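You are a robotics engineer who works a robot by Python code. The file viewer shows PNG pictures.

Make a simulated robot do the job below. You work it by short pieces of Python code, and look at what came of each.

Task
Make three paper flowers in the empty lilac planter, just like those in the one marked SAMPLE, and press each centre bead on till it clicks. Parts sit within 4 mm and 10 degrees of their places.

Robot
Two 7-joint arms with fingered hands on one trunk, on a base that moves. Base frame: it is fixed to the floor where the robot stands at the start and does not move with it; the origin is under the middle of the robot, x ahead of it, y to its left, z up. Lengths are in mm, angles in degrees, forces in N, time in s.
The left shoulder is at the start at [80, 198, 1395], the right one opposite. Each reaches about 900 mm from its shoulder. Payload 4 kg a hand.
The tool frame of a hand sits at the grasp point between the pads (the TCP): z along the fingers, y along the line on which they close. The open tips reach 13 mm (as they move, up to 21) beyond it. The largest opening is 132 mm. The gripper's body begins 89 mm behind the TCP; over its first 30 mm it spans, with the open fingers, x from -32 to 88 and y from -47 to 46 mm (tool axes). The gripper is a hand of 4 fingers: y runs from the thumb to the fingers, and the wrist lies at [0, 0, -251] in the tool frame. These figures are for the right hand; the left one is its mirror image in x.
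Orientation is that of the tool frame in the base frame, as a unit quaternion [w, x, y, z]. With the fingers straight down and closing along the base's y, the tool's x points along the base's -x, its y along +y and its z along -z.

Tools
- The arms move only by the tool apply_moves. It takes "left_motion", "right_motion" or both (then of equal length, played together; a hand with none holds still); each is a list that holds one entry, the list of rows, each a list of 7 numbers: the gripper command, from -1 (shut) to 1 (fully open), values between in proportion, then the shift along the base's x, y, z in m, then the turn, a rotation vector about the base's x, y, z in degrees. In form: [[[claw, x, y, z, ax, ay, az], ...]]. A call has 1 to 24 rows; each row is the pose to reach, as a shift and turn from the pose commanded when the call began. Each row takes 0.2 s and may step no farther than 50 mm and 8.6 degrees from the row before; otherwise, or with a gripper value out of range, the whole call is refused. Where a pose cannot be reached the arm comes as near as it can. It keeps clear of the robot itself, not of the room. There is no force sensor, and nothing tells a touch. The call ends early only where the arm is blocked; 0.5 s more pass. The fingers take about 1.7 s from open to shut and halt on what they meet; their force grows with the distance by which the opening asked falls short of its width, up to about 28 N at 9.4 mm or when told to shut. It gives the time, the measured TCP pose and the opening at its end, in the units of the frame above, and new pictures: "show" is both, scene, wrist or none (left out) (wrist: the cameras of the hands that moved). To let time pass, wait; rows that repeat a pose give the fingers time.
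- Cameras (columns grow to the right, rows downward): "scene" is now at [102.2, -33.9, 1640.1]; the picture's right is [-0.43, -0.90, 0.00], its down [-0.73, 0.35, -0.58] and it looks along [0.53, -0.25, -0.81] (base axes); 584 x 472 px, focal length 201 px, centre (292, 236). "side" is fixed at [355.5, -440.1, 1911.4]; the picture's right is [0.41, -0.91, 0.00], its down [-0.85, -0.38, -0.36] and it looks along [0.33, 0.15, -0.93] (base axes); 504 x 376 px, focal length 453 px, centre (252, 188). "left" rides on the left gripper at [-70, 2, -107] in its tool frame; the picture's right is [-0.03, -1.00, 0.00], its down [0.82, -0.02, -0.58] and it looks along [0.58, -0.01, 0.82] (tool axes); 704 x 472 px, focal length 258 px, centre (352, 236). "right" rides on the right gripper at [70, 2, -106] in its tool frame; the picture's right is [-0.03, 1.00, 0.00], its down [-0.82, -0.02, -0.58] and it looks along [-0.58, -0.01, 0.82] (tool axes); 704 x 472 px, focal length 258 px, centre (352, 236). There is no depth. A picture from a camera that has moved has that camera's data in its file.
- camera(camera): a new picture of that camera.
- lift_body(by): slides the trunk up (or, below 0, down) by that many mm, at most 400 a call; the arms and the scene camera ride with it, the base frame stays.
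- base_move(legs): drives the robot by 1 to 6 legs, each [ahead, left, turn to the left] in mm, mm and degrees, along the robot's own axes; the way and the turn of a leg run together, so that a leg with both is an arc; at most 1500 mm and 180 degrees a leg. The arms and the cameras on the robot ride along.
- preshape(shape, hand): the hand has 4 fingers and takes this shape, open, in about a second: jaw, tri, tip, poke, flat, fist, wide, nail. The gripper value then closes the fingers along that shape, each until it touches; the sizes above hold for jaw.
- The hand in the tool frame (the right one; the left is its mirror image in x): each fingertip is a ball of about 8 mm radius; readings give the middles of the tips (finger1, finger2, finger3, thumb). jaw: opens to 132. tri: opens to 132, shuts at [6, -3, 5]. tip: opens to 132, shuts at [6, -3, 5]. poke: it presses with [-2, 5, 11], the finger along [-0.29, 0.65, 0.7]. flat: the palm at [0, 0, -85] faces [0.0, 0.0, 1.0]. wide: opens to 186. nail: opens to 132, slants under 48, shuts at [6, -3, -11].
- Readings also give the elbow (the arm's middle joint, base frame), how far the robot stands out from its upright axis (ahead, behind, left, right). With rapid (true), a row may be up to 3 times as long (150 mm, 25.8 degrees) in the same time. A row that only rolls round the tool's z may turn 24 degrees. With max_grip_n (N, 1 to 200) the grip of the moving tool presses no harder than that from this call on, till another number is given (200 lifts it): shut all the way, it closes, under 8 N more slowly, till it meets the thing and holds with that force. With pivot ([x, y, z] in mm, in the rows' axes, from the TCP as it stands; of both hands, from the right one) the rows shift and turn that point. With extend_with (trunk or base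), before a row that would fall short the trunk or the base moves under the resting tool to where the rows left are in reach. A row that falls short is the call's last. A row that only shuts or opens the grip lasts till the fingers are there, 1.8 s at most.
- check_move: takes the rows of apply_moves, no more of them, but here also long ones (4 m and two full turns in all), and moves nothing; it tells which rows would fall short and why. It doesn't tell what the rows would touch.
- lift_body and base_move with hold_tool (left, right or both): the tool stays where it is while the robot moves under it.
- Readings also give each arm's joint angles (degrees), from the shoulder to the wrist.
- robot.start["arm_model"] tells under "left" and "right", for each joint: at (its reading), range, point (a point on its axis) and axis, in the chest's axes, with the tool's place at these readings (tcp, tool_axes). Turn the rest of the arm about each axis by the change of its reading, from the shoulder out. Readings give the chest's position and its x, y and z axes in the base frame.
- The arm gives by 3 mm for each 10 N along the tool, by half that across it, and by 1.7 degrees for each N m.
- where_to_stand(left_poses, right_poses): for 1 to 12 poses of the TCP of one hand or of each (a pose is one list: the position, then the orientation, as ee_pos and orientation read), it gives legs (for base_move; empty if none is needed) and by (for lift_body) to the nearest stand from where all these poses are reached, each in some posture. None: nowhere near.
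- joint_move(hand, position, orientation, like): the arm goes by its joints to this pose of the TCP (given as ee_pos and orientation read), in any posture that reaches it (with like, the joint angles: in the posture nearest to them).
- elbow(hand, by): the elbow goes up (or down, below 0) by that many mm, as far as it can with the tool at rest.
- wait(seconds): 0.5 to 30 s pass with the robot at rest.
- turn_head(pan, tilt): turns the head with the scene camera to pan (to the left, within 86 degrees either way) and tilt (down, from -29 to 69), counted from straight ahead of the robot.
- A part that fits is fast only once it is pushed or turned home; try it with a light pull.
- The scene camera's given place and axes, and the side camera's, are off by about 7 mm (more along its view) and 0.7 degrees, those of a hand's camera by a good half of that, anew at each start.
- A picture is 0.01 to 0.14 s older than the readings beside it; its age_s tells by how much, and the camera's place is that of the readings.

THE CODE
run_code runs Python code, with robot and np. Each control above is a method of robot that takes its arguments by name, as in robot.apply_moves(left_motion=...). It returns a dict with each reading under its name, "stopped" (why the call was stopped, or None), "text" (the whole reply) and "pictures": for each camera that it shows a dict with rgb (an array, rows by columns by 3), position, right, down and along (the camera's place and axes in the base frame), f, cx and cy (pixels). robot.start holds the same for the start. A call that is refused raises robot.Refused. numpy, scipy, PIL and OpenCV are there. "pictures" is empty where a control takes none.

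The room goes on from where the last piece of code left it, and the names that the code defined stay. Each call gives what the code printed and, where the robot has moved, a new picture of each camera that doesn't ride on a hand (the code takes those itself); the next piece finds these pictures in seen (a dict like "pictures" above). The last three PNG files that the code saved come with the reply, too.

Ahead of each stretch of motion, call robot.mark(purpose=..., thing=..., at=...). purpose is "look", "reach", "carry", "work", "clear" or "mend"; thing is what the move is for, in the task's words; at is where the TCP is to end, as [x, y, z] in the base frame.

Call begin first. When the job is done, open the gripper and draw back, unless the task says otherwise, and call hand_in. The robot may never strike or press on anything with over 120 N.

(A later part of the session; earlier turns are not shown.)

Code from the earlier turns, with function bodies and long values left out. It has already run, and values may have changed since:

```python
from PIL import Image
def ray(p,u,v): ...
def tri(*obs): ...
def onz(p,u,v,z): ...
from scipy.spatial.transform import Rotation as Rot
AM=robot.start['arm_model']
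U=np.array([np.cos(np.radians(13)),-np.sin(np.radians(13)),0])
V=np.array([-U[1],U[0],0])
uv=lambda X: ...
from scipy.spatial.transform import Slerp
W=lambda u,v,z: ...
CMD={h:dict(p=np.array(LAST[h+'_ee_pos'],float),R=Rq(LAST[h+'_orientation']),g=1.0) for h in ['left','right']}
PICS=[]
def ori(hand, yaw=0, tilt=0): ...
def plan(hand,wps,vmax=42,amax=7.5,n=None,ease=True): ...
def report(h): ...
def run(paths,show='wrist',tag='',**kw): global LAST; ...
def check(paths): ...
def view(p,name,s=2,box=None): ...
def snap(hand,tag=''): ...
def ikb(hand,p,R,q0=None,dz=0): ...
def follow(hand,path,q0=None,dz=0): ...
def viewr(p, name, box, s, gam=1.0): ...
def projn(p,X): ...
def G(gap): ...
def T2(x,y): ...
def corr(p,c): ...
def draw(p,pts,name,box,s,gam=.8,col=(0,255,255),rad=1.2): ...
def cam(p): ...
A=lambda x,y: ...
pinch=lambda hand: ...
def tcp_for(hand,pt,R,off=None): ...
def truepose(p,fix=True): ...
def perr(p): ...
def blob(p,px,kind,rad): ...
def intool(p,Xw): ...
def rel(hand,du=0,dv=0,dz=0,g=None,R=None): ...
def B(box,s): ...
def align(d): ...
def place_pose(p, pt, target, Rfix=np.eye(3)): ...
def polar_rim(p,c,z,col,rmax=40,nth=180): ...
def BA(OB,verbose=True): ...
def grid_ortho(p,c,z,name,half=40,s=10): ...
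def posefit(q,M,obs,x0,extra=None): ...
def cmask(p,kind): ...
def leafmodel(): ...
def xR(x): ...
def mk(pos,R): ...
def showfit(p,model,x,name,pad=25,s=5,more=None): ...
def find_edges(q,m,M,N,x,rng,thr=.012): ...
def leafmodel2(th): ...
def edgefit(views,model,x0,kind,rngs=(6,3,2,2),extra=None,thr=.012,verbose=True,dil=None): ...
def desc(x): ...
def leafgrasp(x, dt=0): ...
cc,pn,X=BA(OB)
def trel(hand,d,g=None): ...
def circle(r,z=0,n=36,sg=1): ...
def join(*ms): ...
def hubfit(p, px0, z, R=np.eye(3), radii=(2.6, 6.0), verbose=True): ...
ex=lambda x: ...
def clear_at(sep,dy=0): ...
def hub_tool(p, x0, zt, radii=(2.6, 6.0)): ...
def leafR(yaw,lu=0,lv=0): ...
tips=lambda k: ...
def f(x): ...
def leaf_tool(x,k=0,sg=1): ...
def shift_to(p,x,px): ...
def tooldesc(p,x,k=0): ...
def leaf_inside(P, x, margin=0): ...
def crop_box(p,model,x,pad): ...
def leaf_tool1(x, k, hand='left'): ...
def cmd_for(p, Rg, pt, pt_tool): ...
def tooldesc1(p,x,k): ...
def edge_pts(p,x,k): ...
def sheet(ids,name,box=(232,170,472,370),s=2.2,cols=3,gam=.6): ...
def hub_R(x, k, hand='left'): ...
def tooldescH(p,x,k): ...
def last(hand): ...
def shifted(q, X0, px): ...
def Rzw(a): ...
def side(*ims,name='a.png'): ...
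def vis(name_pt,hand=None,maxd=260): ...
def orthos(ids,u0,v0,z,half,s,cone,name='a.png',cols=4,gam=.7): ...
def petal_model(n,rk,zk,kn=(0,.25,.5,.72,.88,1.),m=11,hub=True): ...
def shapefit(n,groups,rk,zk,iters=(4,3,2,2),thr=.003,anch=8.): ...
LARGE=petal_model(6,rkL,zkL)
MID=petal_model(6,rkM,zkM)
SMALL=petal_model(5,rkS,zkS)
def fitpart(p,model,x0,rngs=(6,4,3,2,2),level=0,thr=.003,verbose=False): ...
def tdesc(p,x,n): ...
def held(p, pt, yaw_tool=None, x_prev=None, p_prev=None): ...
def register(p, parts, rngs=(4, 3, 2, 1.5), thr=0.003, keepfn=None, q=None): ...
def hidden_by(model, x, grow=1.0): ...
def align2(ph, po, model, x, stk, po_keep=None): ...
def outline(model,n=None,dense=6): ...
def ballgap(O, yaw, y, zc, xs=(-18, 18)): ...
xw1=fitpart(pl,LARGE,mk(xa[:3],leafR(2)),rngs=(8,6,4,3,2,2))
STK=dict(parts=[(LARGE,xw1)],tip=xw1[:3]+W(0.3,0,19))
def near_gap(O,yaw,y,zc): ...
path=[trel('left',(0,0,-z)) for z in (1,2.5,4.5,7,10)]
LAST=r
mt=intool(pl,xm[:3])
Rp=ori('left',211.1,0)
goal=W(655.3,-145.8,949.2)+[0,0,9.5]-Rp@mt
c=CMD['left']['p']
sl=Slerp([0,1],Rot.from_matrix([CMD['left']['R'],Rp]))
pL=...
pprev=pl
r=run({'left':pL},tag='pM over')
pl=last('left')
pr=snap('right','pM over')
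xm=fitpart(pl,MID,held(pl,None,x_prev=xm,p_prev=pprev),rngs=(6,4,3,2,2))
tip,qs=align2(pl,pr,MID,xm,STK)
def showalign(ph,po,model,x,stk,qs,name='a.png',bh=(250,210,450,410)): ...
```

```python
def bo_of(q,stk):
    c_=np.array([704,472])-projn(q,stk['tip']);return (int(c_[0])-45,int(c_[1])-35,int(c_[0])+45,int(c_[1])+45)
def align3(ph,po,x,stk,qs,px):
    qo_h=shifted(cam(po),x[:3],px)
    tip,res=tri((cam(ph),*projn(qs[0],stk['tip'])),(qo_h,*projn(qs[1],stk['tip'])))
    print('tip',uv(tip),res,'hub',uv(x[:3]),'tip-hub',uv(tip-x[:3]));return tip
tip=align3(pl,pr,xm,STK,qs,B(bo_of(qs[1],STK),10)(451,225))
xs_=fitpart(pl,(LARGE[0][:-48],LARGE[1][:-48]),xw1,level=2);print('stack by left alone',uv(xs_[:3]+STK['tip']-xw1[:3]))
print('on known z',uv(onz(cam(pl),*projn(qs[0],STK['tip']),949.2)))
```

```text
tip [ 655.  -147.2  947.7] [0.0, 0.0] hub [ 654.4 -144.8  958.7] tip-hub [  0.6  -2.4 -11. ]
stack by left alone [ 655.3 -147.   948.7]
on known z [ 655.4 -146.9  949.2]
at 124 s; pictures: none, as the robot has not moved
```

```python
path=[rel('left',.7,-2.3,-3),rel('left',.7,-2.3,-8),rel('left',.7,-2.3,-12)]
pprev=pl;r=run({'left':path},tag='pM enter')
pl=last('left');xm=fitpart(pl,MID,held(pl,None,x_prev=xm,p_prev=pprev),rngs=(6,4,3,2,2));print(tdesc(pl,xm,6))
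pr=snap('right');side(viewr(pl,None,(320,260,385,325),10,.6),viewr(pr,None,(295,100,395,200),6.5,.7))
```

```text
left t 125.2 uvz [ 640.2 -158.2  948.6] err [-0.3 -0.2  0.8] rot [-0.02, 0.11, -0.38] gap 29.1 q [-33.1, -3.0, 45.7, 66.3, 126.1, 139.9, -80.5] chest 1401.6
tool [-18.4, 0.6, 1.3] tilt x,y [1.9, 1.5] petal from tool x -0.7 | hub [ 654.8 -146.   947.5] lean u,v [-2.4, 0.3] yaw 91.4
at 125 s; pictures: scene, side, a.png
```

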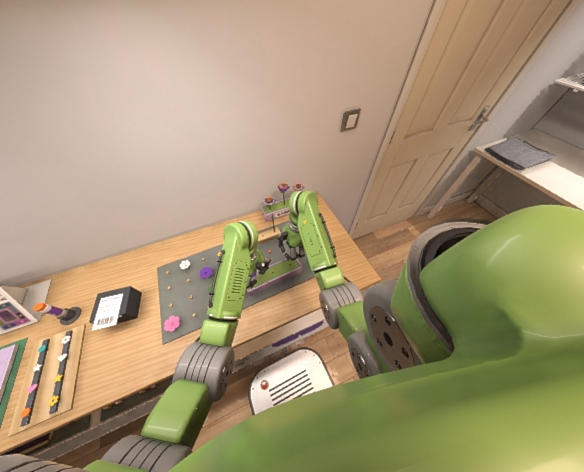

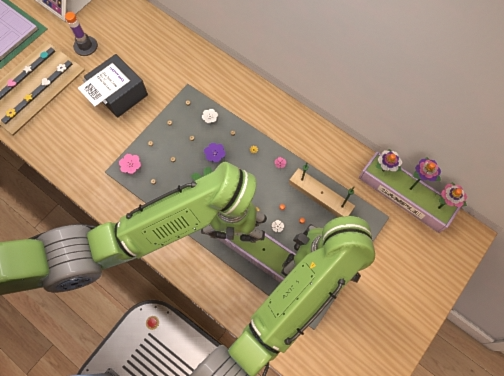

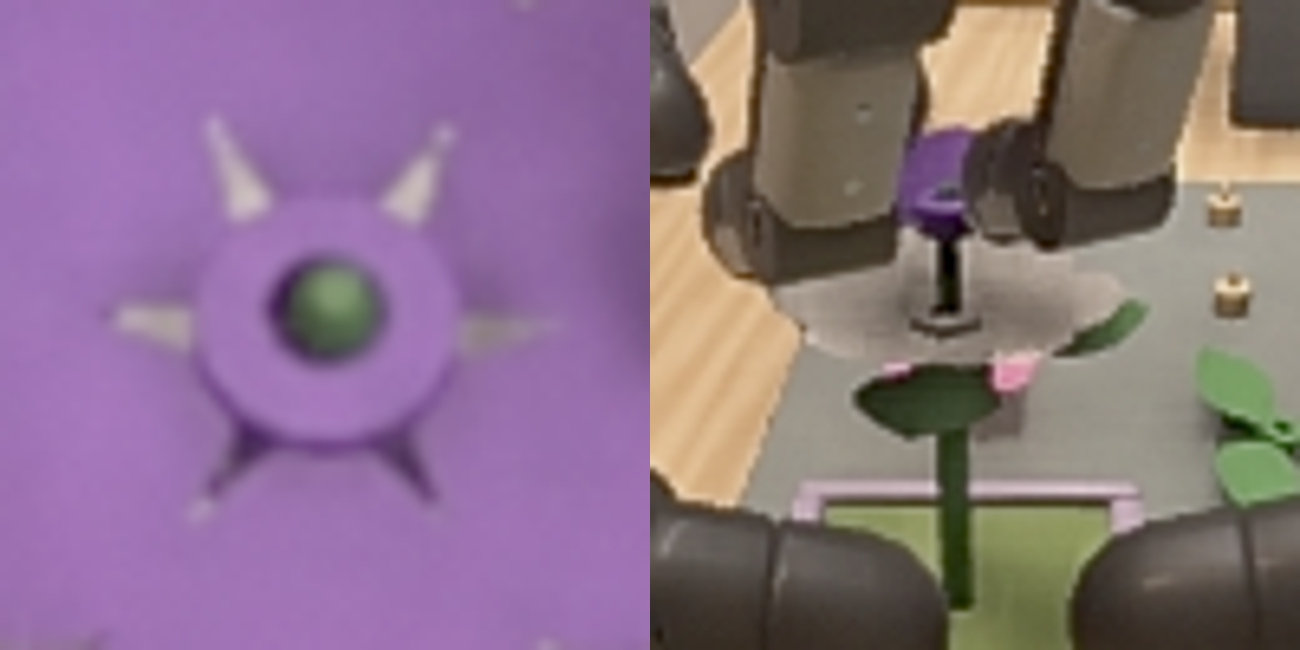

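```python
r=run({'left':[rel('left',0,0,-6),rel('left',0,0,-11.3)]},show=None)
robot.mark(purpose='clear',thing='middle purple layer on the first stem',at=(CMD['left']['p']+[0,0,26]).tolist())
path=[rel('left',0,0,0,G(41)),rel('left',0,0,9,G(41)),rel('left',0,0,26,G(36))]
r=run({'left':path},tag='pM released',max_grip_n=200)
pl=last('left');pr=snap('right','pM released')
xm1=fitpart(pl,MID,mk(xw1[:3]+W(.8,.8,3.7),leafR(91.5)),rngs=(8,6,4,3,2,2));print(tdesc(pl,xm1,6))
xw1=fitpart(pl,(LARGE[0][:-48],LARGE[1][:-48]),mk(xm1[:3]-[0,0,3.8],leafR(2)),level=.5);print(desc(xw1))
qr=register(pr,[(MID,xm1)])
def showstack(pl,pr,qr,parts,tip,bl=(275,250,430,405),name='a.png'):
    Ms=np.vstack([m[0]@xR(x_).T+x_[:3] for m,x_ in parts]+[tip]);c_=np.array([704,472])-projn(qr,tip)
    side(draw(pl,projn(cam(pl),Ms),None,bl,5,.8),draw(pr,projn(qr,Ms),None,(int(c_[0])-42,int(c_[1])-20,int(c_[0])+42,int(c_[1])+50),11,.7),name=name)
showstack(pl,pr,qr,[(MID,xm1),(LARGE,xw1)],xm1[:3]+[0,0,15])
```

```text
left t 126.2 uvz [ 638.3 -157.7  937. ] err [-2.1  0.3  0.5] rot [-0.02, 0.11, -0.38] gap 29.1 q [-33.1, -2.7, 43.6, 66.9, 128.0, 137.4, -78.7] chest 1401.6
left t 128.2 uvz [ 639.  -157.1  964.6] err [-1.4  1.   2.1] rot [-0.11, -0.02, -0.38] gap 37.9 q [-33.2, -4.0, 48.9, 65.9, 123.6, 143.3, -83.0] chest 1401.5
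tool [-19.1, 1.3, 30.0] tilt x,y [-0.5, 0.2] petal from tool x -1.4 | hub [ 654.2 -146.1  933. ] lean u,v [0.1, 0.6] yaw 92.0
hub [ 653.7 -146.   929.9] lean u,v [-0.3, 0.2] yaw 1.8
  reg right [1.52, -3.02] inl 125 / 180
at 128 s; pictures: scene, side, a.png
```

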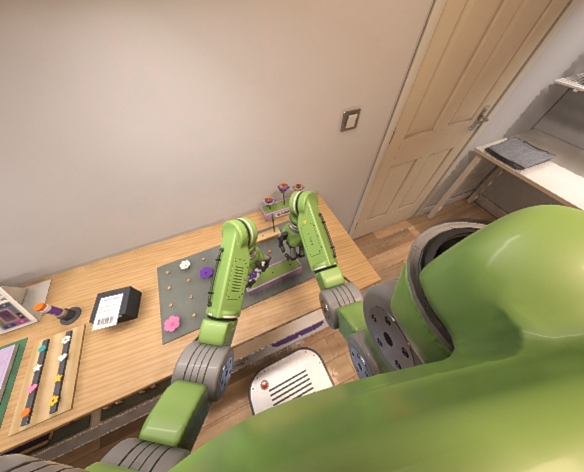

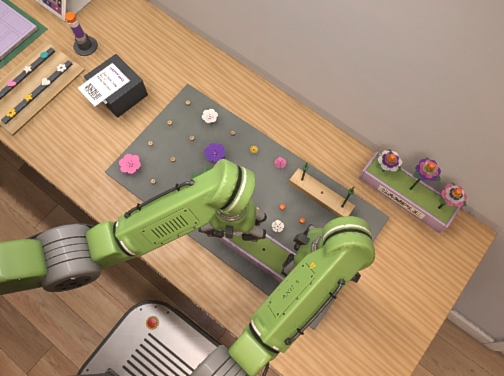

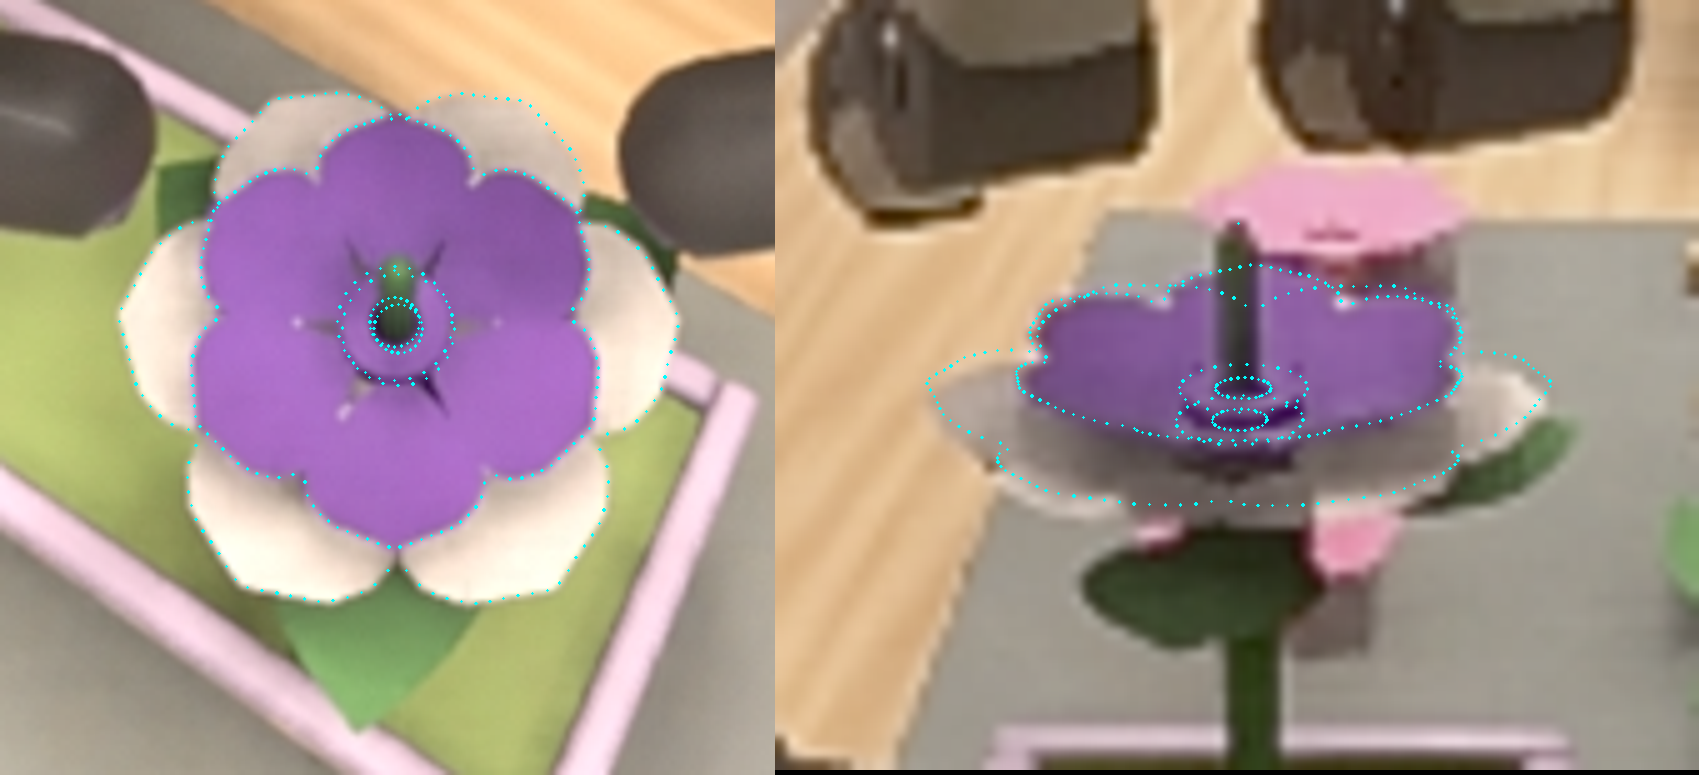

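```python
xw1=mk(xm1[:3]+W(-.3,0,-4.3),leafR(1.8));STK=dict(parts=[(MID,xm1),((LARGE[0][:-48],LARGE[1][:-48]),xw1)],tip=xm1[:3]+W(-.1,0,15))
vv=[a for a in vis(X['pinkS'],maxd=300) if a[2]>30];print(vv)
ids=[p['i'] for p in PICS if p['tag'] in('pM hover','pM lift')]
orthos([6,29,30]+ids,879.6,-117.6,828,22,7,.4,name='a.png',cols=6)
def reach(hand,p,R,dz,q0=None):
    q,e=ikb(hand,p,R,q0,dz);return round(float(e),1),np.round(q).tolist()
for dz in (0,-40,-60,-80,-100,-130):
    print(dz,'pinkS',[reach('left',W(879.6,-117.6,832)-ori('left',y_,0)@np.array([-18,0,0]),ori('left',y_,0),dz)[0] for y_ in(150,180,210,240)],
      'whiteM',[reach('left',W(874,113.7,838)-ori('left',y_,0)@np.array([-18,0,0]),ori('left',y_,0),dz)[0] for y_ in(140,200)],
      'y1',[reach('left',W(869,-39,828)-ori('left',y_,0)@np.array([-18,0,0]),ori('left',y_,0),dz)[0] for y_ in(180,)],
      'h1',reach('left',W(640,-156,975),ori('left',211,0),dz),'R',reach('right',CMD['right']['p'],CMD['right']['R'],dz)[0])
```

```text
[(6, 276, 45), (7, 276, 45), (22, 238, 32), (25, 245, 34), (27, 245, 34), (29, 210, 37), (30, 211, 37), (107, 159, 49), (108, 149, 47), (109, 149, 47), (110, 149, 47), (111, 156, 49), (112, 156, 49)]
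0 pinkS [32.4, 32.7, 35.8, 41.0] whiteM [12.1, 9.5] y1 [15.6] h1 (0.0, [-33.0, -4.0, 51.0, 64.0, 122.0, 146.0, -85.0]) R 0.0
-40 pinkS [20.0, 20.3, 23.5, 28.6] whiteM [0.1, 0.0] y1 [3.1] h1 (0.0, [-33.0, -7.0, 63.0, 59.0, 116.0, 153.0, -91.0]) R 0.0
-60 pinkS [14.6, 14.9, 18.0, 23.2] whiteM [0.0, 0.0] y1 [0.0] h1 (0.0, [-33.0, -8.0, 69.0, 54.0, 113.0, 156.0, -93.0]) R 0.0
-80 pinkS [9.6, 9.9, 13.0, 18.2] whiteM [0.0, 0.0] y1 [0.0] h1 (0.0, [-33.0, -9.0, 76.0, 49.0, 111.0, 158.0, -95.0]) R 0.0
-100 pinkS [5.0, 5.3, 8.4, 13.6] whiteM [0.0, 0.0] y1 [0.0] h1 (0.0, [-33.0, -9.0, 82.0, 44.0, 110.0, 159.0, -96.0]) R 0.0
-130 pinkS [0.0, 0.0, 2.4, 7.5] whiteM [0.0, 0.0] y1 [0.0] h1 (0.0, [-33.0, -9.0, 91.0, 35.0, 108.0, 161.0, -98.0]) R 0.0
at 128 s; pictures: a.png
```

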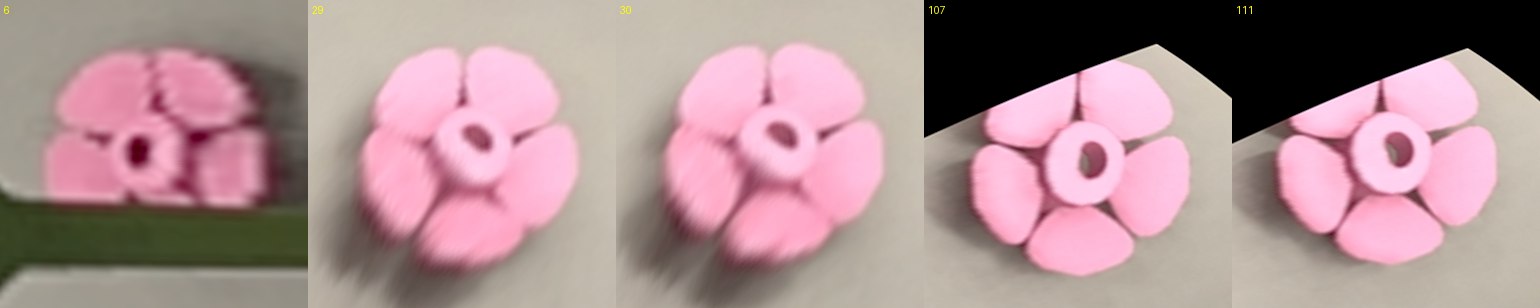

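```python
print(AM['left']['range'],AM['right']['range'])
xs_=fitpart([PICS[107]],SMALL,mk(X['pinkS'],leafR(180)),level=.5);print(desc(xs_));XPS=xs_
for dz in (0,-40,-70,-100,-140):
    print(dz,'L h2',[reach('left',W(658,-226,1030)-ori('left',y_,0)@np.array([-18,0,0]),ori('left',y_,0),dz) for y_ in(210,270)],
     'L h3',[reach('left',W(661,-306,1000)-ori('left',y_,0)@np.array([-18,0,0]),ori('left',y_,0),dz)[0] for y_ in(210,270)],
     'R h2',[reach('right',W(658,-226,1030)-ori('right',y_,0)@np.array([18,0,0]),ori('right',y_,0),dz) for y_ in(90,)])
for t in (0,4,8,12):
    print('tilt',t,[ (dz,reach('left',W(879.6,-117.6,832)-ori('left',162,-t)@np.array([-18,0,0]),ori('left',162,-t),dz)[0]) for dz in(0,-40,-70,-100,-140)])
```

```text
[[-107.0, 107.0], [-66.0, 124.0], [-26.0, 95.0], [2.0, 147.0], [-164.0, 164.0], [-164.0, 164.0], [-172.0, 172.0]] [[-107.0, 107.0], [-66.0, 124.0], [-26.0, 95.0], [2.0, 147.0], [-164.0, 164.0], [-164.0, 164.0], [-172.0, 172.0]]
hub [ 877.9 -117.7  831.6] lean u,v [-0.3, 1.6] yaw -177.2
0 L h2 [(0.0, [-41.0, 8.0, 54.0, 53.0, 116.0, 152.0, -83.0]), (0.0, [-40.0, 18.0, 37.0, 61.0, 110.0, 159.0, -30.0])] L h3 [0.0, 0.0] R h2 [(0.0, [-16.0, -17.0, 71.0, 63.0, 108.0, 162.0, -56.0])]
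-40 L h2 [(0.0, [-41.0, 7.0, 65.0, 44.0, 112.0, 158.0, -88.0]), (0.0, [-40.0, 15.0, 53.0, 50.0, 106.0, 164.0, -34.0])] L h3 [0.0, 0.0] R h2 [(0.0, [-16.0, -21.0, 87.0, 52.0, 106.0, 164.0, -58.0])]
-70 L h2 [(0.0, [-41.0, 8.0, 73.0, 36.0, 109.0, 160.0, -91.0]), (0.0, [-40.0, 14.0, 64.0, 40.0, 106.0, 164.0, -34.0])] L h3 [0.0, 0.0] R h2 [(5.3, [-16.0, -22.0, 95.0, 46.0, 106.0, 164.0, -58.0])]
-100 L h2 [(0.0, [-41.0, 9.0, 81.0, 28.0, 107.0, 162.0, -92.0]), (0.0, [-40.0, 15.0, 73.0, 30.0, 106.0, 164.0, -34.0])] L h3 [0.0, 0.0] R h2 [(24.1, [-16.0, -22.0, 95.0, 50.0, 106.0, 164.0, -58.0])]
-140 L h2 [(0.0, [-41.0, 14.0, 89.0, 16.0, 106.0, 164.0, -94.0]), (0.0, [-40.0, 19.0, 82.0, 17.0, 106.0, 164.0, -34.0])] L h3 [0.0, 0.0] R h2 [(48.0, [-16.0, -23.0, 95.0, 56.0, 106.0, 164.0, -58.0])]
tilt 0 [(0, 32.1), (-40, 19.8), (-70, 11.8), (-100, 4.8), (-140, 0.0)]
tilt 4 [(0, 22.6), (-40, 9.9), (-70, 1.7), (-100, 0.0), (-140, 0.0)]
tilt 8 [(0, 13.4), (-40, 0.2), (-70, 0.0), (-100, 0.0), (-140, 0.0)]
tilt 12 [(0, 4.4), (-40, 0.0), (-70, 0.0), (-100, 0.0), (-140, 0.0)]
at 128 s; pictures: none, as the robot has not moved
```

```python
q=cam(PICS[67])
print('rack',[np.round(uv(onz(q,*T2(*a),858))).tolist() for a in((1365,788),(1235,782),(1062,452),(1005,492))])
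viewr(PICS[6],'a.png',(0,0,704,472),2,.8)
def P_(u,v,z,y_,h,xo=18): return (h,W(u,v,z)-ori(h,y_,0)@np.array([-xo if h=='left' else xo,0,0]),ori(h,y_,0))
poses={'pinkS':P_(879,-117.6,830,255,'left',13.7),'whiteM':P_(874,113.7,837,200,'left'),'y1':P_(869,-39,827,200,'left'),'pinkL':P_(639,189,826,205,'left',0),
 'pinkM':P_(640,35,837,200,'left'),'Lh1':P_(656,-145,985,211,'left'),'Lh2':P_(658,-226,1035,270,'left'),'Lh2b':P_(658,-226,1035,210,'left'),'Lh3':P_(661,-306,1005,211,'left'),
 'Rh1':P_(656,-145,985,90,'right'),'Rh2':P_(658,-226,1035,90,'right'),'Rh3':P_(661,-306,1010,30,'right'),'Rwait':('right',CMD['right']['p'],CMD['right']['R']),'Rrack':P_(866,-194,915,0,'right'),'Rb':P_(781,-194,830,20,'right')}
for du,dz in((0,0),(0,-170),(50,0),(50,-30),(65,0),(40,-40)):
    print(du,dz,{k:reach(h,p-W(du,0,0),R,dz)[0] for k,(h,p,R) in poses.items()})
```

```text
rack [[886.0, -338.0, 858.0], [847.0, -339.0, 858.0], [868.0, -172.0, 858.0], [824.0, -207.0, 858.0]]
0 0 {'pinkS': 44.0, 'whiteM': 9.8, 'y1': 17.3, 'pinkL': 0.0, 'pinkM': 0.0, 'Lh1': 0.0, 'Lh2': 0.0, 'Lh2b': 0.0, 'Lh3': 0.0, 'Rh1': 0.0, 'Rh2': 0.0, 'Rh3': 0.0, 'Rwait': 0.0, 'Rrack': 9.5, 'Rb': 0.0}
0 -170 {'pinkS': 3.6, 'whiteM': 0.0, 'y1': 0.0, 'pinkL': 0.0, 'pinkM': 0.0, 'Lh1': 19.8, 'Lh2': 0.0, 'Lh2b': 0.0, 'Lh3': 0.0, 'Rh1': 25.7, 'Rh2': 67.9, 'Rh3': 52.5, 'Rwait': 15.3, 'Rrack': 0.0, 'Rb': 0.0}
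50 0 {'pinkS': 15.3, 'whiteM': 0.0, 'y1': 0.0, 'pinkL': 0.0, 'pinkM': 0.0, 'Lh1': 0.0, 'Lh2': 0.0, 'Lh2b': 0.0, 'Lh3': 0.0, 'Rh1': 0.0, 'Rh2': 0.0, 'Rh3': 0.0, 'Rwait': 0.0, 'Rrack': 0.0, 'Rb': 0.0}
50 -30 {'pinkS': 5.9, 'whiteM': 0.0, 'y1': 0.0, 'pinkL': 0.0, 'pinkM': 0.0, 'Lh1': 0.0, 'Lh2': 0.0, 'Lh2b': 0.0, 'Lh3': 0.0, 'Rh1': 0.0, 'Rh2': 0.0, 'Rh3': 0.0, 'Rwait': 0.0, 'Rrack': 0.0, 'Rb': 0.0}
65 0 {'pinkS': 7.0, 'whiteM': 0.0, 'y1': 0.0, 'pinkL': 0.0, 'pinkM': 0.0, 'Lh1': 0.0, 'Lh2': 0.0, 'Lh2b': 0.0, 'Lh3': 0.0, 'Rh1': 0.0, 'Rh2': 0.0, 'Rh3': 0.0, 'Rwait': 0.0, 'Rrack': 0.0, 'Rb': 0.0}
40 -40 {'pinkS': 8.6, 'whiteM': 0.0, 'y1': 0.0, 'pinkL': 0.0, 'pinkM': 0.0, 'Lh1': 0.0, 'Lh2': 0.0, 'Lh2b': 0.0, 'Lh3': 0.0, 'Rh1': 0.0, 'Rh2': 1.5, 'Rh3': 0.0, 'Rwait': 0.0, 'Rrack': 0.0, 'Rb': 0.0}
at 128 s; pictures: a.png
```

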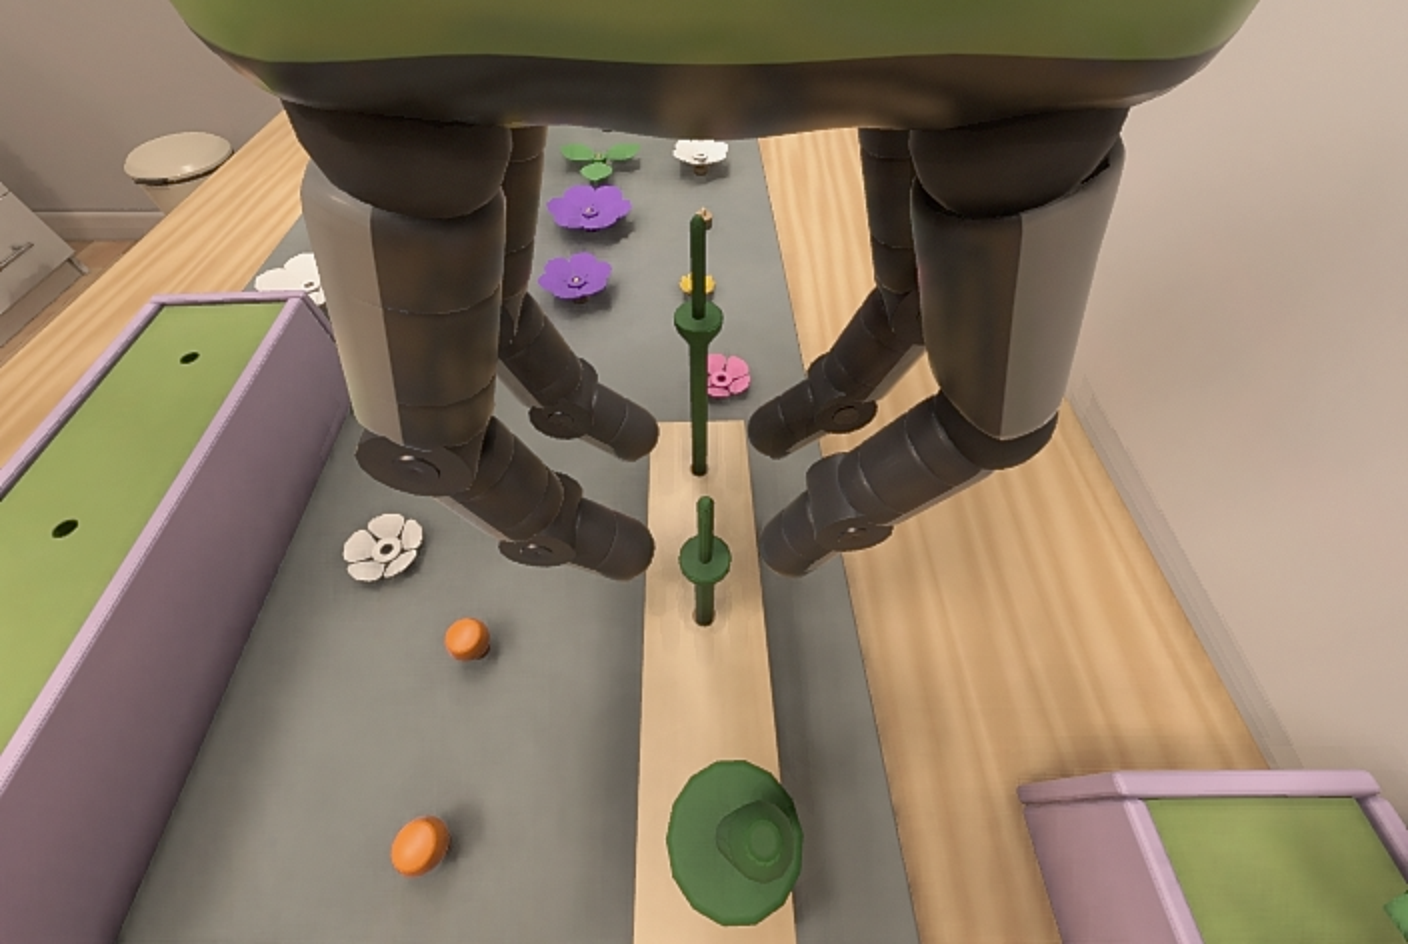

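```python
r=robot.camera(camera='scene');sc=r['pictures']['scene'];r=robot.camera(camera='side');sd=r['pictures']['side']
side(Image.fromarray(sc['rgb']).crop((130,270,400,440)).resize((945,595),Image.BICUBIC),Image.fromarray(sd['rgb']).crop((0,200,280,376)).resize((946,595),Image.BICUBIC))
for du,dv,dz in((85,0,0),(75,-40,0),(85,-30,0),(80,-30,-15)):
    print(du,dv,dz,{k:reach(h,p-W(du,dv,0),R,dz)[0] for k,(h,p,R) in poses.items() if reach(h,p-W(du,dv,0),R,dz)[0]>0})
print(LAST['robot x, y, heading'],LAST['stands out'])
from scipy.spatial.transform import Rotation as Rot
def quat(R): q_=Rot.from_matrix(R).as_quat();return [q_[3],q_[0],q_[1],q_[2]]
lp=[list(map(float,list(p)+quat(R))) for k,(h,p,R) in poses.items() if h=='left'];rp=[list(map(float,list(p)+quat(R))) for k,(h,p,R) in poses.items() if h=='right']
print(robot.where_to_stand(left_poses=lp,right_poses=rp)['text'])
```

```text
85 0 0 {}
75 -40 0 {}
85 -30 0 {}
80 -30 -15 {}
[163.4, -162.4, -12.3] [551.0, 275.0, 291.0, 313.0]
legs: None
by: None
at 128 s; pictures: scene, side, a.png
```

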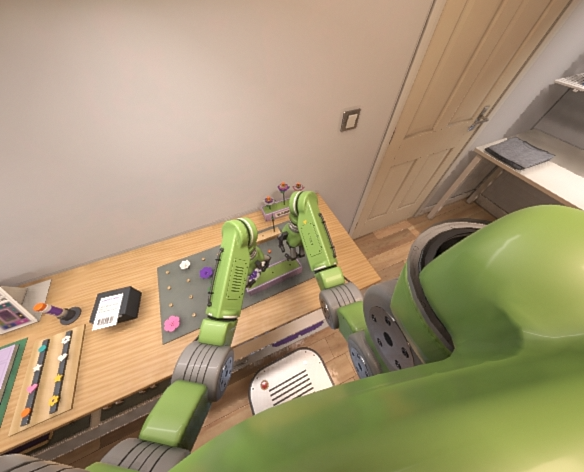

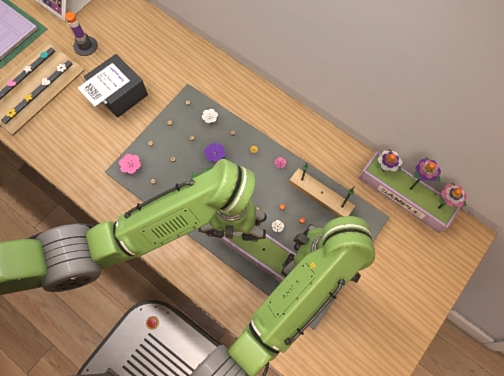

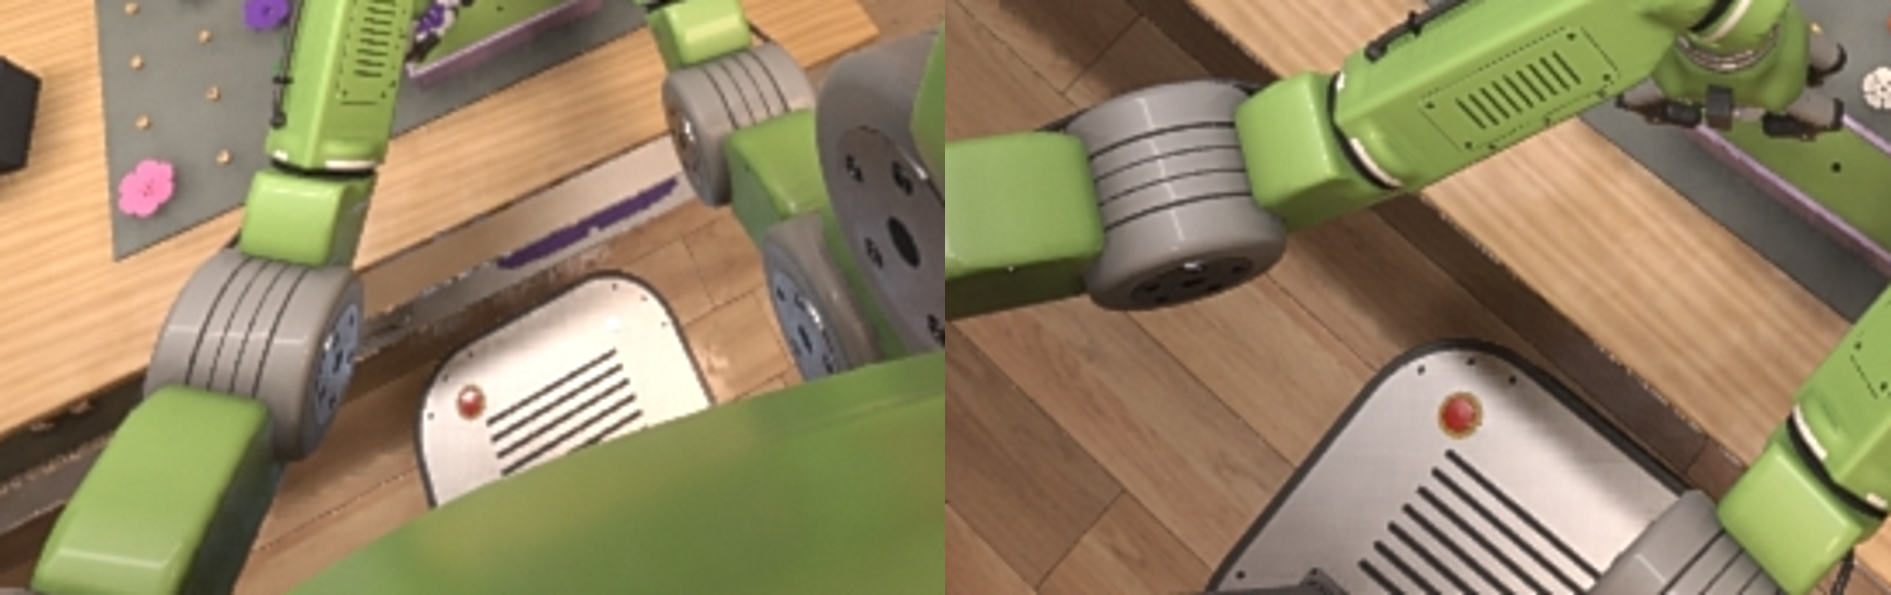

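```python
def onu(q,px,u0):
    o,d=ray(q,*px);return o+d*(u0-o@U)/(d@U)
cs=lambda x,y:(130+x/3.5,270+y/3.5);cd=lambda x,y:((x-945)/3.38,200+y/3.38)
print('table edge',uv(onz(sc,*cs(500,210),825)),uv(onz(sd,*cd(1600,330),825)))
for z in(0,100,200,300): print(z,'band low edge',uv(onz(sc,*cs(600,252),z))[0],'base front',uv(onz(sc,*cs(530,305),z))[0],uv(onz(sd,*cd(1600,425),z))[0],'side band',uv(onz(sd,*cd(1560,345),z))[0])
side(Image.fromarray(sc['rgb']).crop((220,300,360,400)).resize((980,700),Image.BICUBIC),Image.fromarray((255*(sd['rgb']/255.)**.5).astype(np.uint8)).crop((90,240,250,360)).resize((933,700),Image.BICUBIC))
```

```text
table edge [ 470.  -153.8  825. ] [ 475.2 -155.   825. ]
0 band low edge 477.71219268582774 base front 451.24184335517793 411.82257431498005 side band 454.65376846381633
100 band low edge 466.91068376409663 base front 442.0473250436125 413.5787186454659 side band 454.1690843884825
200 band low edge 456.1091748423655 base front 432.8528067320471 415.3348629759517 side band 453.6844003131488
300 band low edge 445.30766592063435 base front 423.6582884204816 417.0910073064376 side band 453.1997162378149
at 128 s; pictures: a.png
```

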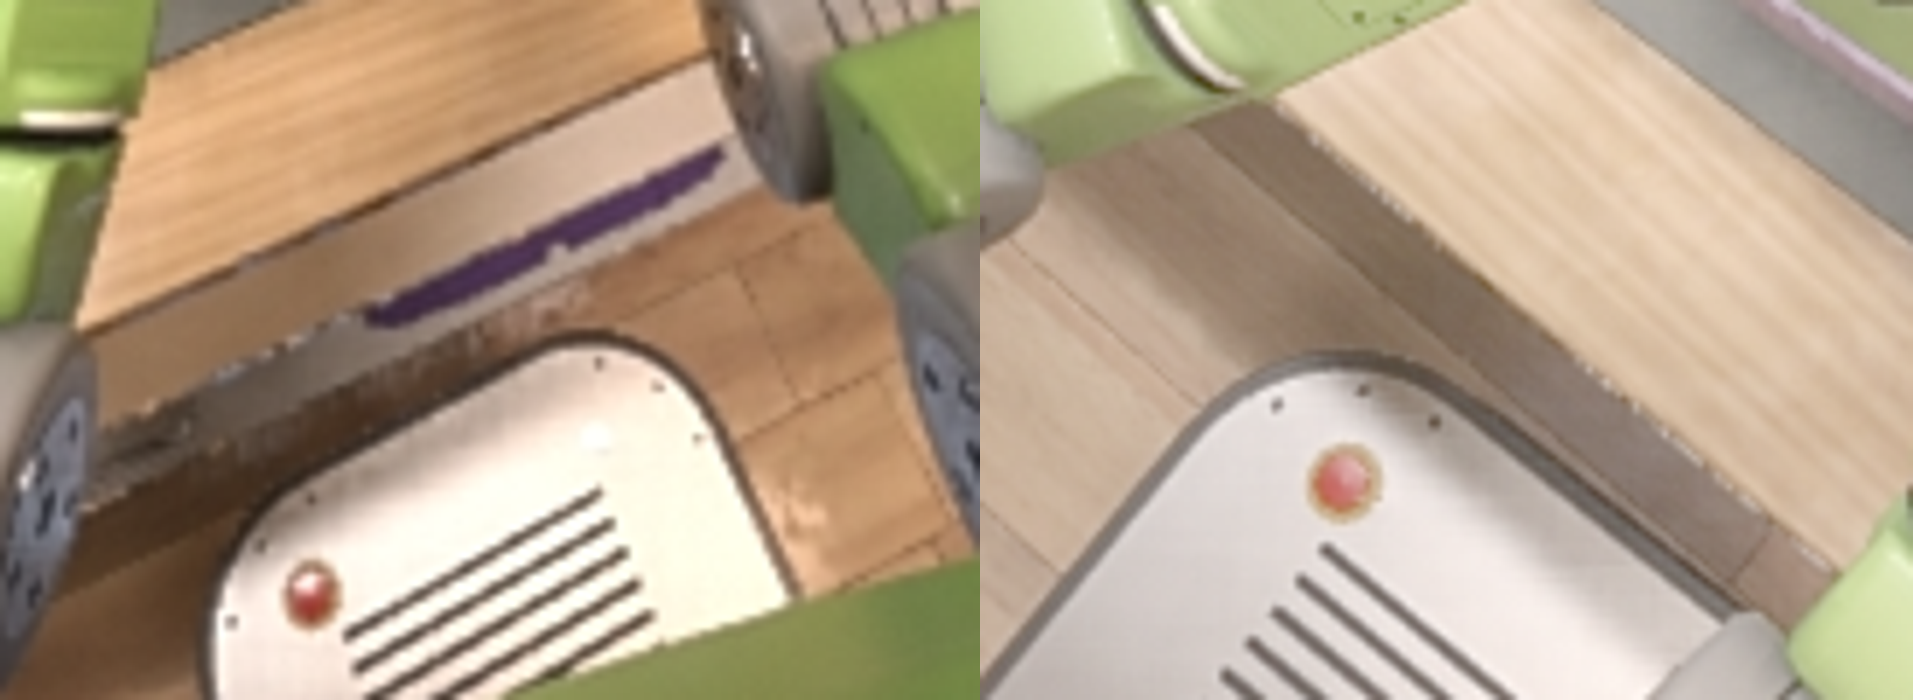

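```python
for dz in(-160,-180,-200,-220,-240): print(dz,reach(*poses['pinkS'],dz))
for (u_,v_,z_,y_,t_) in((676,-305,948,95,14),(700,-305,935,100,14),(720,-305,935,105,14),(740,-300,940,110,14),(760,-290,940,117,14)):
    print(u_,[reach('right',W(u_,v_,z_),ori('right',y_,t_),dz) for dz in(-200,-220)])
for z_ in (960,1000,1040): print(z_,[(dz,reach('left',W(874.5,-131,z_),ori('left',255,0),dz)[0]) for dz in(0,-50,-100)])
for dz in(-100,-150,-200): print(dz,reach('left',W(645,-154,965),ori('left',218,0),dz))
```

```text
-160 (5.1, [-20.0, 76.0, -12.0, 19.0, 150.0, 98.0, -26.0])
-180 (2.2, [-20.0, 78.0, -12.0, 19.0, 149.0, 101.0, -27.0])
-200 (0.0, [-20.0, 75.0, -8.0, 21.0, 146.0, 107.0, -30.0])
-220 (0.0, [-20.0, 71.0, -2.0, 24.0, 142.0, 114.0, -34.0])
-240 (0.0, [-20.0, 70.0, 1.0, 26.0, 140.0, 119.0, -36.0])
676 [(33.3, [8.0, -20.0, 95.0, 47.0, 124.0, 164.0, -77.0]), (44.8, [8.0, -20.0, 95.0, 50.0, 125.0, 164.0, -76.0])]
700 [(15.0, [7.0, -7.0, 95.0, 29.0, 122.0, 164.0, -83.0]), (26.9, [7.0, -5.0, 95.0, 28.0, 123.0, 164.0, -82.0])]
720 [(1.4, [6.0, 1.0, 95.0, 18.0, 121.0, 164.0, -88.0]), (11.8, [6.0, 6.0, 95.0, 13.0, 121.0, 164.0, -88.0])]
740 [(0.0, [5.0, 10.0, 89.0, 14.0, 120.0, 164.0, -93.0]), (0.0, [5.0, 13.0, 93.0, 7.0, 120.0, 164.0, -93.0])]
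760 [(0.0, [3.0, 18.0, 81.0, 12.0, 120.0, 164.0, -98.0]), (0.0, [3.0, 21.0, 84.0, 6.0, 120.0, 164.0, -98.0])]
960 [(0, 9.7), (-50, 1.6), (-100, 0.0)]
1000 [(0, 3.1), (-50, 0.0), (-100, 0.0)]
1040 [(0, 0.0), (-50, 0.0), (-100, 0.0)]
-100 (0.0, [-32.0, -8.0, 77.0, 47.0, 110.0, 160.0, -90.0])
-150 (0.0, [-32.0, -7.0, 92.0, 33.0, 107.0, 163.0, -93.0])
-200 (23.0, [-32.0, -1.0, 95.0, 27.0, 106.0, 164.0, -94.0])
at 128 s; pictures: none, as the robot has not moved
```

```python
h,p,R=poses['pinkS']
print(robot.where_to_stand(left_poses=[list(map(float,list(p)+quat(R)))])['text'])
c=CMD['left']
rows=[[G(29)]+list(map(float,(W(874.5,-131,z_)-c['p'])/1000))+list(map(float,np.degrees(Rot.from_matrix(R@c['R'].T).as_rotvec()))) for z_ in(1040,1000,830)]
print(robot.check_move(left_motion=[rows])['text'])
```

```text
legs: [[-75.0, 0.0, 0.0], [0.0, 0.0, -60.0]]
by: -300.0
left hand would fall short: row 2, 3 (row 2: the arm is stretched; short by 10.0 mm and 0.0 degrees; the last pose is in reach with the trunk moved by -200.0 mm; with extend_with the robot looks for a place from which the rows are in reach)
left fingertips at the last pose, as now bent (base frame): [[807.0, -295.0, 840.0], [791.0, -327.0, 841.0], [837.0, -351.0, 841.0], [854.0, -320.0, 841.0]]
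at 128 s; pictures: scene, side
```

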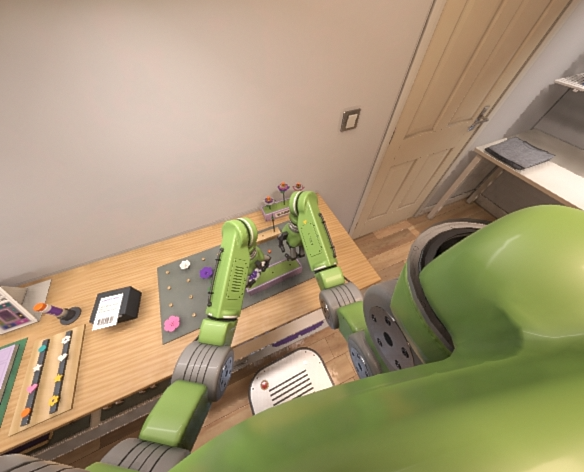

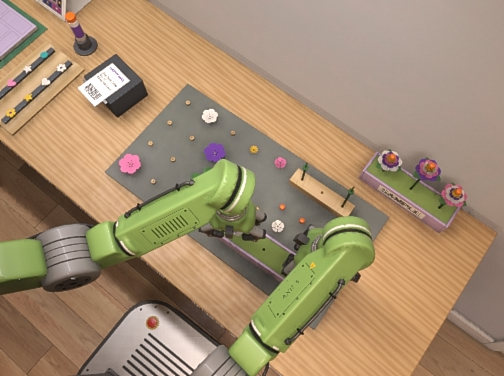

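```python
def body(by,hold=None):
    global LAST
    z0=LAST['chest position'][2]
    r=robot.lift_body(by=by,hold_tool=hold) if hold else robot.lift_body(by=by);LAST=r
    dz=r['chest position'][2]-z0
    for h in('left','right'):
        if hold not in(h,'both'): CMD[h]['p']=CMD[h]['p']+[0,0,by]
        report(h)
    print('trunk moved',round(dz,1),r['stopped']);return r
Rg=ori('left',257.8,0);hp=W(878.8,-117.6,831.6);goal=hp-Rg@np.array([-13.9,0,16])
robot.mark(purpose='reach',thing='small pink layer',at=(goal-[0,0,17]).tolist())
body(-100,'both')
sl=Slerp([0,1],Rot.from_matrix([CMD['left']['R'],Rg]))
pL=plan('left',[(W(760,-135,972),sl(.55).as_matrix(),G(33)),(goal+[0,0,130],Rg,G(30))],vmax=40,amax=8)
pR=plan('right',[(W(765,-300,927),ori('right',115,14))],n=len(pL))
check({'left':pL,'right':pR})
```

```text
left t 130.6 uvz [ 639.8 -157.9  964.7] err [-0.6  0.1  2.2] rot [-0.02, 0.11, -0.38] gap 37.9 q [-33.2, -3.1, 49.7, 67.6, 116.9, 151.5, -89.6] chest 1380.3
right t 130.6 uvz [ 677.4 -307.9  950.9] err [ 1.4 -2.9  2.9] rot [0.16, -0.19, 0.13] gap 12.5 q [7.4, -6.6, 44.7, 75.9, 128.0, 156.6, -73.0] chest 1380.3
trunk moved -21.2 None
8 rows: left hand would fall short: row 8 (row 8: the arm is stretched; short by 4.0 mm and 0.0 degrees; the last pose is in reach with the trunk moved by -50.0 mm; with extend_with the robot looks for a place from which the rows are in reach)
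left fingertips at the last pose, as now bent (base frame): [[806.0, -296.0, 990.0], [791.0, -329.0, 991.0], [838.0, -351.0, 991.0], [854.0, -319.0, 991.0]]
right fingertips at the last pose, as now bent (base frame): [[670.0, -488.0, 935.0], [663.0, -454.0, 945.0], [688.0, -449.0, 946.0], [698.0, -483.0, 936.0]]
at 131 s; pictures: scene, side
```

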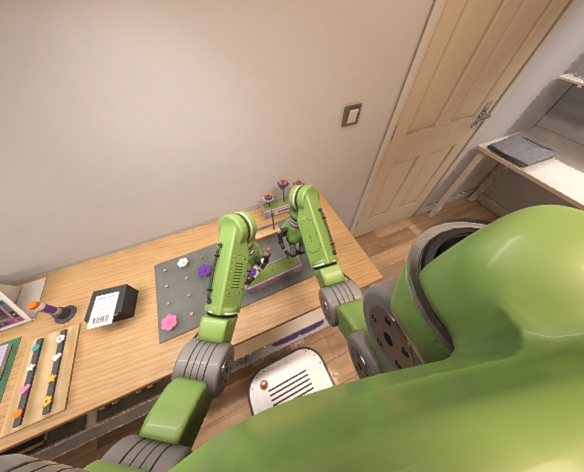

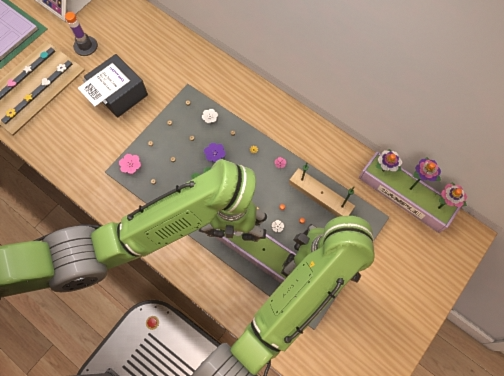

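```python
print(LAST['text']);print(seen['scene']['position'],sc['position'])
```

```text
time_s: 130.6
left_ee_pos: [587.9, -297.8, 964.7]
left_orientation: [-0.001, -0.154, 0.988, 0.0]
left_finger_gap: 37.9
left_shape: nail
left_fingertips: [[-18.1, 26.8, -10.1], [18.0, 25.2, -11.7], [18.1, -26.1, -11.5], [-17.5, -26.3, -10.5]]
left_joint angles: [-33.2, -3.1, 49.7, 67.6, 116.9, 151.5, -89.6]
left_elbow: [381.5, -87.0, 1126.4]
right_ee_pos: [590.8, -452.4, 950.9]
right_orientation: [0.094, -0.652, 0.748, 0.08]
right_finger_gap: 12.5
right_shape: nail
right_fingertips: [[18.0, 14.1, -10.1], [-17.5, 12.5, -10.4], [-18.7, -11.4, -12.1], [17.4, -15.1, -10.5]]
right_joint angles: [7.4, -6.6, 44.7, 75.9, 128.0, 156.6, -73.0]
right_elbow: [304.0, -411.9, 1104.6]
right hand out of reach, approached as far as the arm can: row 1
trunk travel left (down, up): [-791.0, 49.0]
robot x, y, heading: [163.4, -162.4, -12.3]
stands out: [551.0, 275.0, 291.0, 313.0]
chest position: [167.4, -164.0, 1380.3]
chest axes: [[0.9762, -0.2169, -0.002], [0.2169, 0.9762, 0.0007], [0.0018, -0.0012, 1.0]]
head pan, tilt: [-25.2, 54.2]
[ 257.5 -218.3 1626. ] [ 257.3 -218.2 1647.2]
at 131 s; pictures: none, as the robot has not moved
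```

```python
def rotv(a): return Rot.from_rotvec(V*np.radians(a)).as_matrix()
def rotu(a): return Rot.from_rotvec(U*np.radians(a)).as_matrix()
for u_,lean in((720,25),(750,30),(770,35),(780,45)):
    R_=rotv(-lean)@ori('right',100,14);p_=W(u_,-310,930)
    q,e=follow('right',plan('right',[(p_,R_)]));out=[np.round(q).tolist()]
    for dz in range(-10,-211,-10): q,e=ikb('right',p_,R_,q,dz)
    print(u_,lean,np.round(uv(R_[:,2]*100)),out,np.round(q).tolist(),round(e,1))
```

```text
720 25 [ 37.  24. -90.] [[9.0, -10.0, 28.0, 95.0, 159.0, 114.0, -55.0]] [9.0, -13.0, 71.0, 81.0, 127.0, 162.0, -81.0] 0.0
750 30 [ 45.  24. -86.] [[9.0, -5.0, 21.0, 97.0, 164.0, 106.0, -52.0]] [9.0, -3.0, 55.0, 91.0, 133.0, 155.0, -76.0] 0.0
770 35 [ 52.  24. -82.] [[7.0, 12.0, -12.0, 114.0, 164.0, 102.0, -50.0]] [9.0, 22.0, 10.0, 119.0, 126.0, 164.0, -82.0] 0.0
780 45 [ 66.  24. -72.] [[4.0, 8.0, -12.0, 117.0, 164.0, 89.0, -43.0]] [9.0, 23.0, -5.0, 131.0, 149.0, 137.0, -63.0] 0.0
at 131 s; pictures: none, as the robot has not moved
```

```python
Rwait=rotv(-34)@ori('right',104,12)
pL=plan('left',[(W(760,-138,1005),sl(.55).as_matrix(),G(33)),(goal+[0,0,196],Rg,G(30))],vmax=42,amax=8)
pR=plan('right',[(W(760,-312,932),Rwait)],n=len(pL))
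r=check({'left':pL,'right':pR})
if 'every row' in r['text']:
    r=run({'left':pL,'right':pR},tag='pS high');print(LAST['right_elbow'])
    view(last('right'),'a.png',1.5)
```

```text
8 rows: every row is in reach
left fingertips at the last pose, as now bent (base frame): [[806.0, -296.0, 1056.0], [791.0, -329.0, 1057.0], [838.0, -351.0, 1057.0], [854.0, -319.0, 1057.0]]
right fingertips at the last pose, as now bent (base frame): [[656.0, -496.0, 935.0], [653.0, -460.0, 938.0], [674.0, -459.0, 952.0], [680.0, -495.0, 952.0]]
left t 133.6 uvz [ 875.  -128.5 1046.1] err [-0.8  2.7  2.5] rot [0.06, -0.1, -0.63] gap 30.9 q [-19.4, 64.9, 6.2, 28.2, 137.5, 122.7, -36.2] chest 1377.8
right t 133.6 uvz [ 763.1 -313.2  933.9] err [ 3.1 -1.2  1.9] rot [0.18, -0.1, 0.15] gap 12.4 q [7.7, -3.9, 17.7, 100.4, 163.8, 102.1, -53.9] chest 1377.8
[256.3, -393.3, 1054.9]
at 134 s; pictures: scene, side, a.png
```

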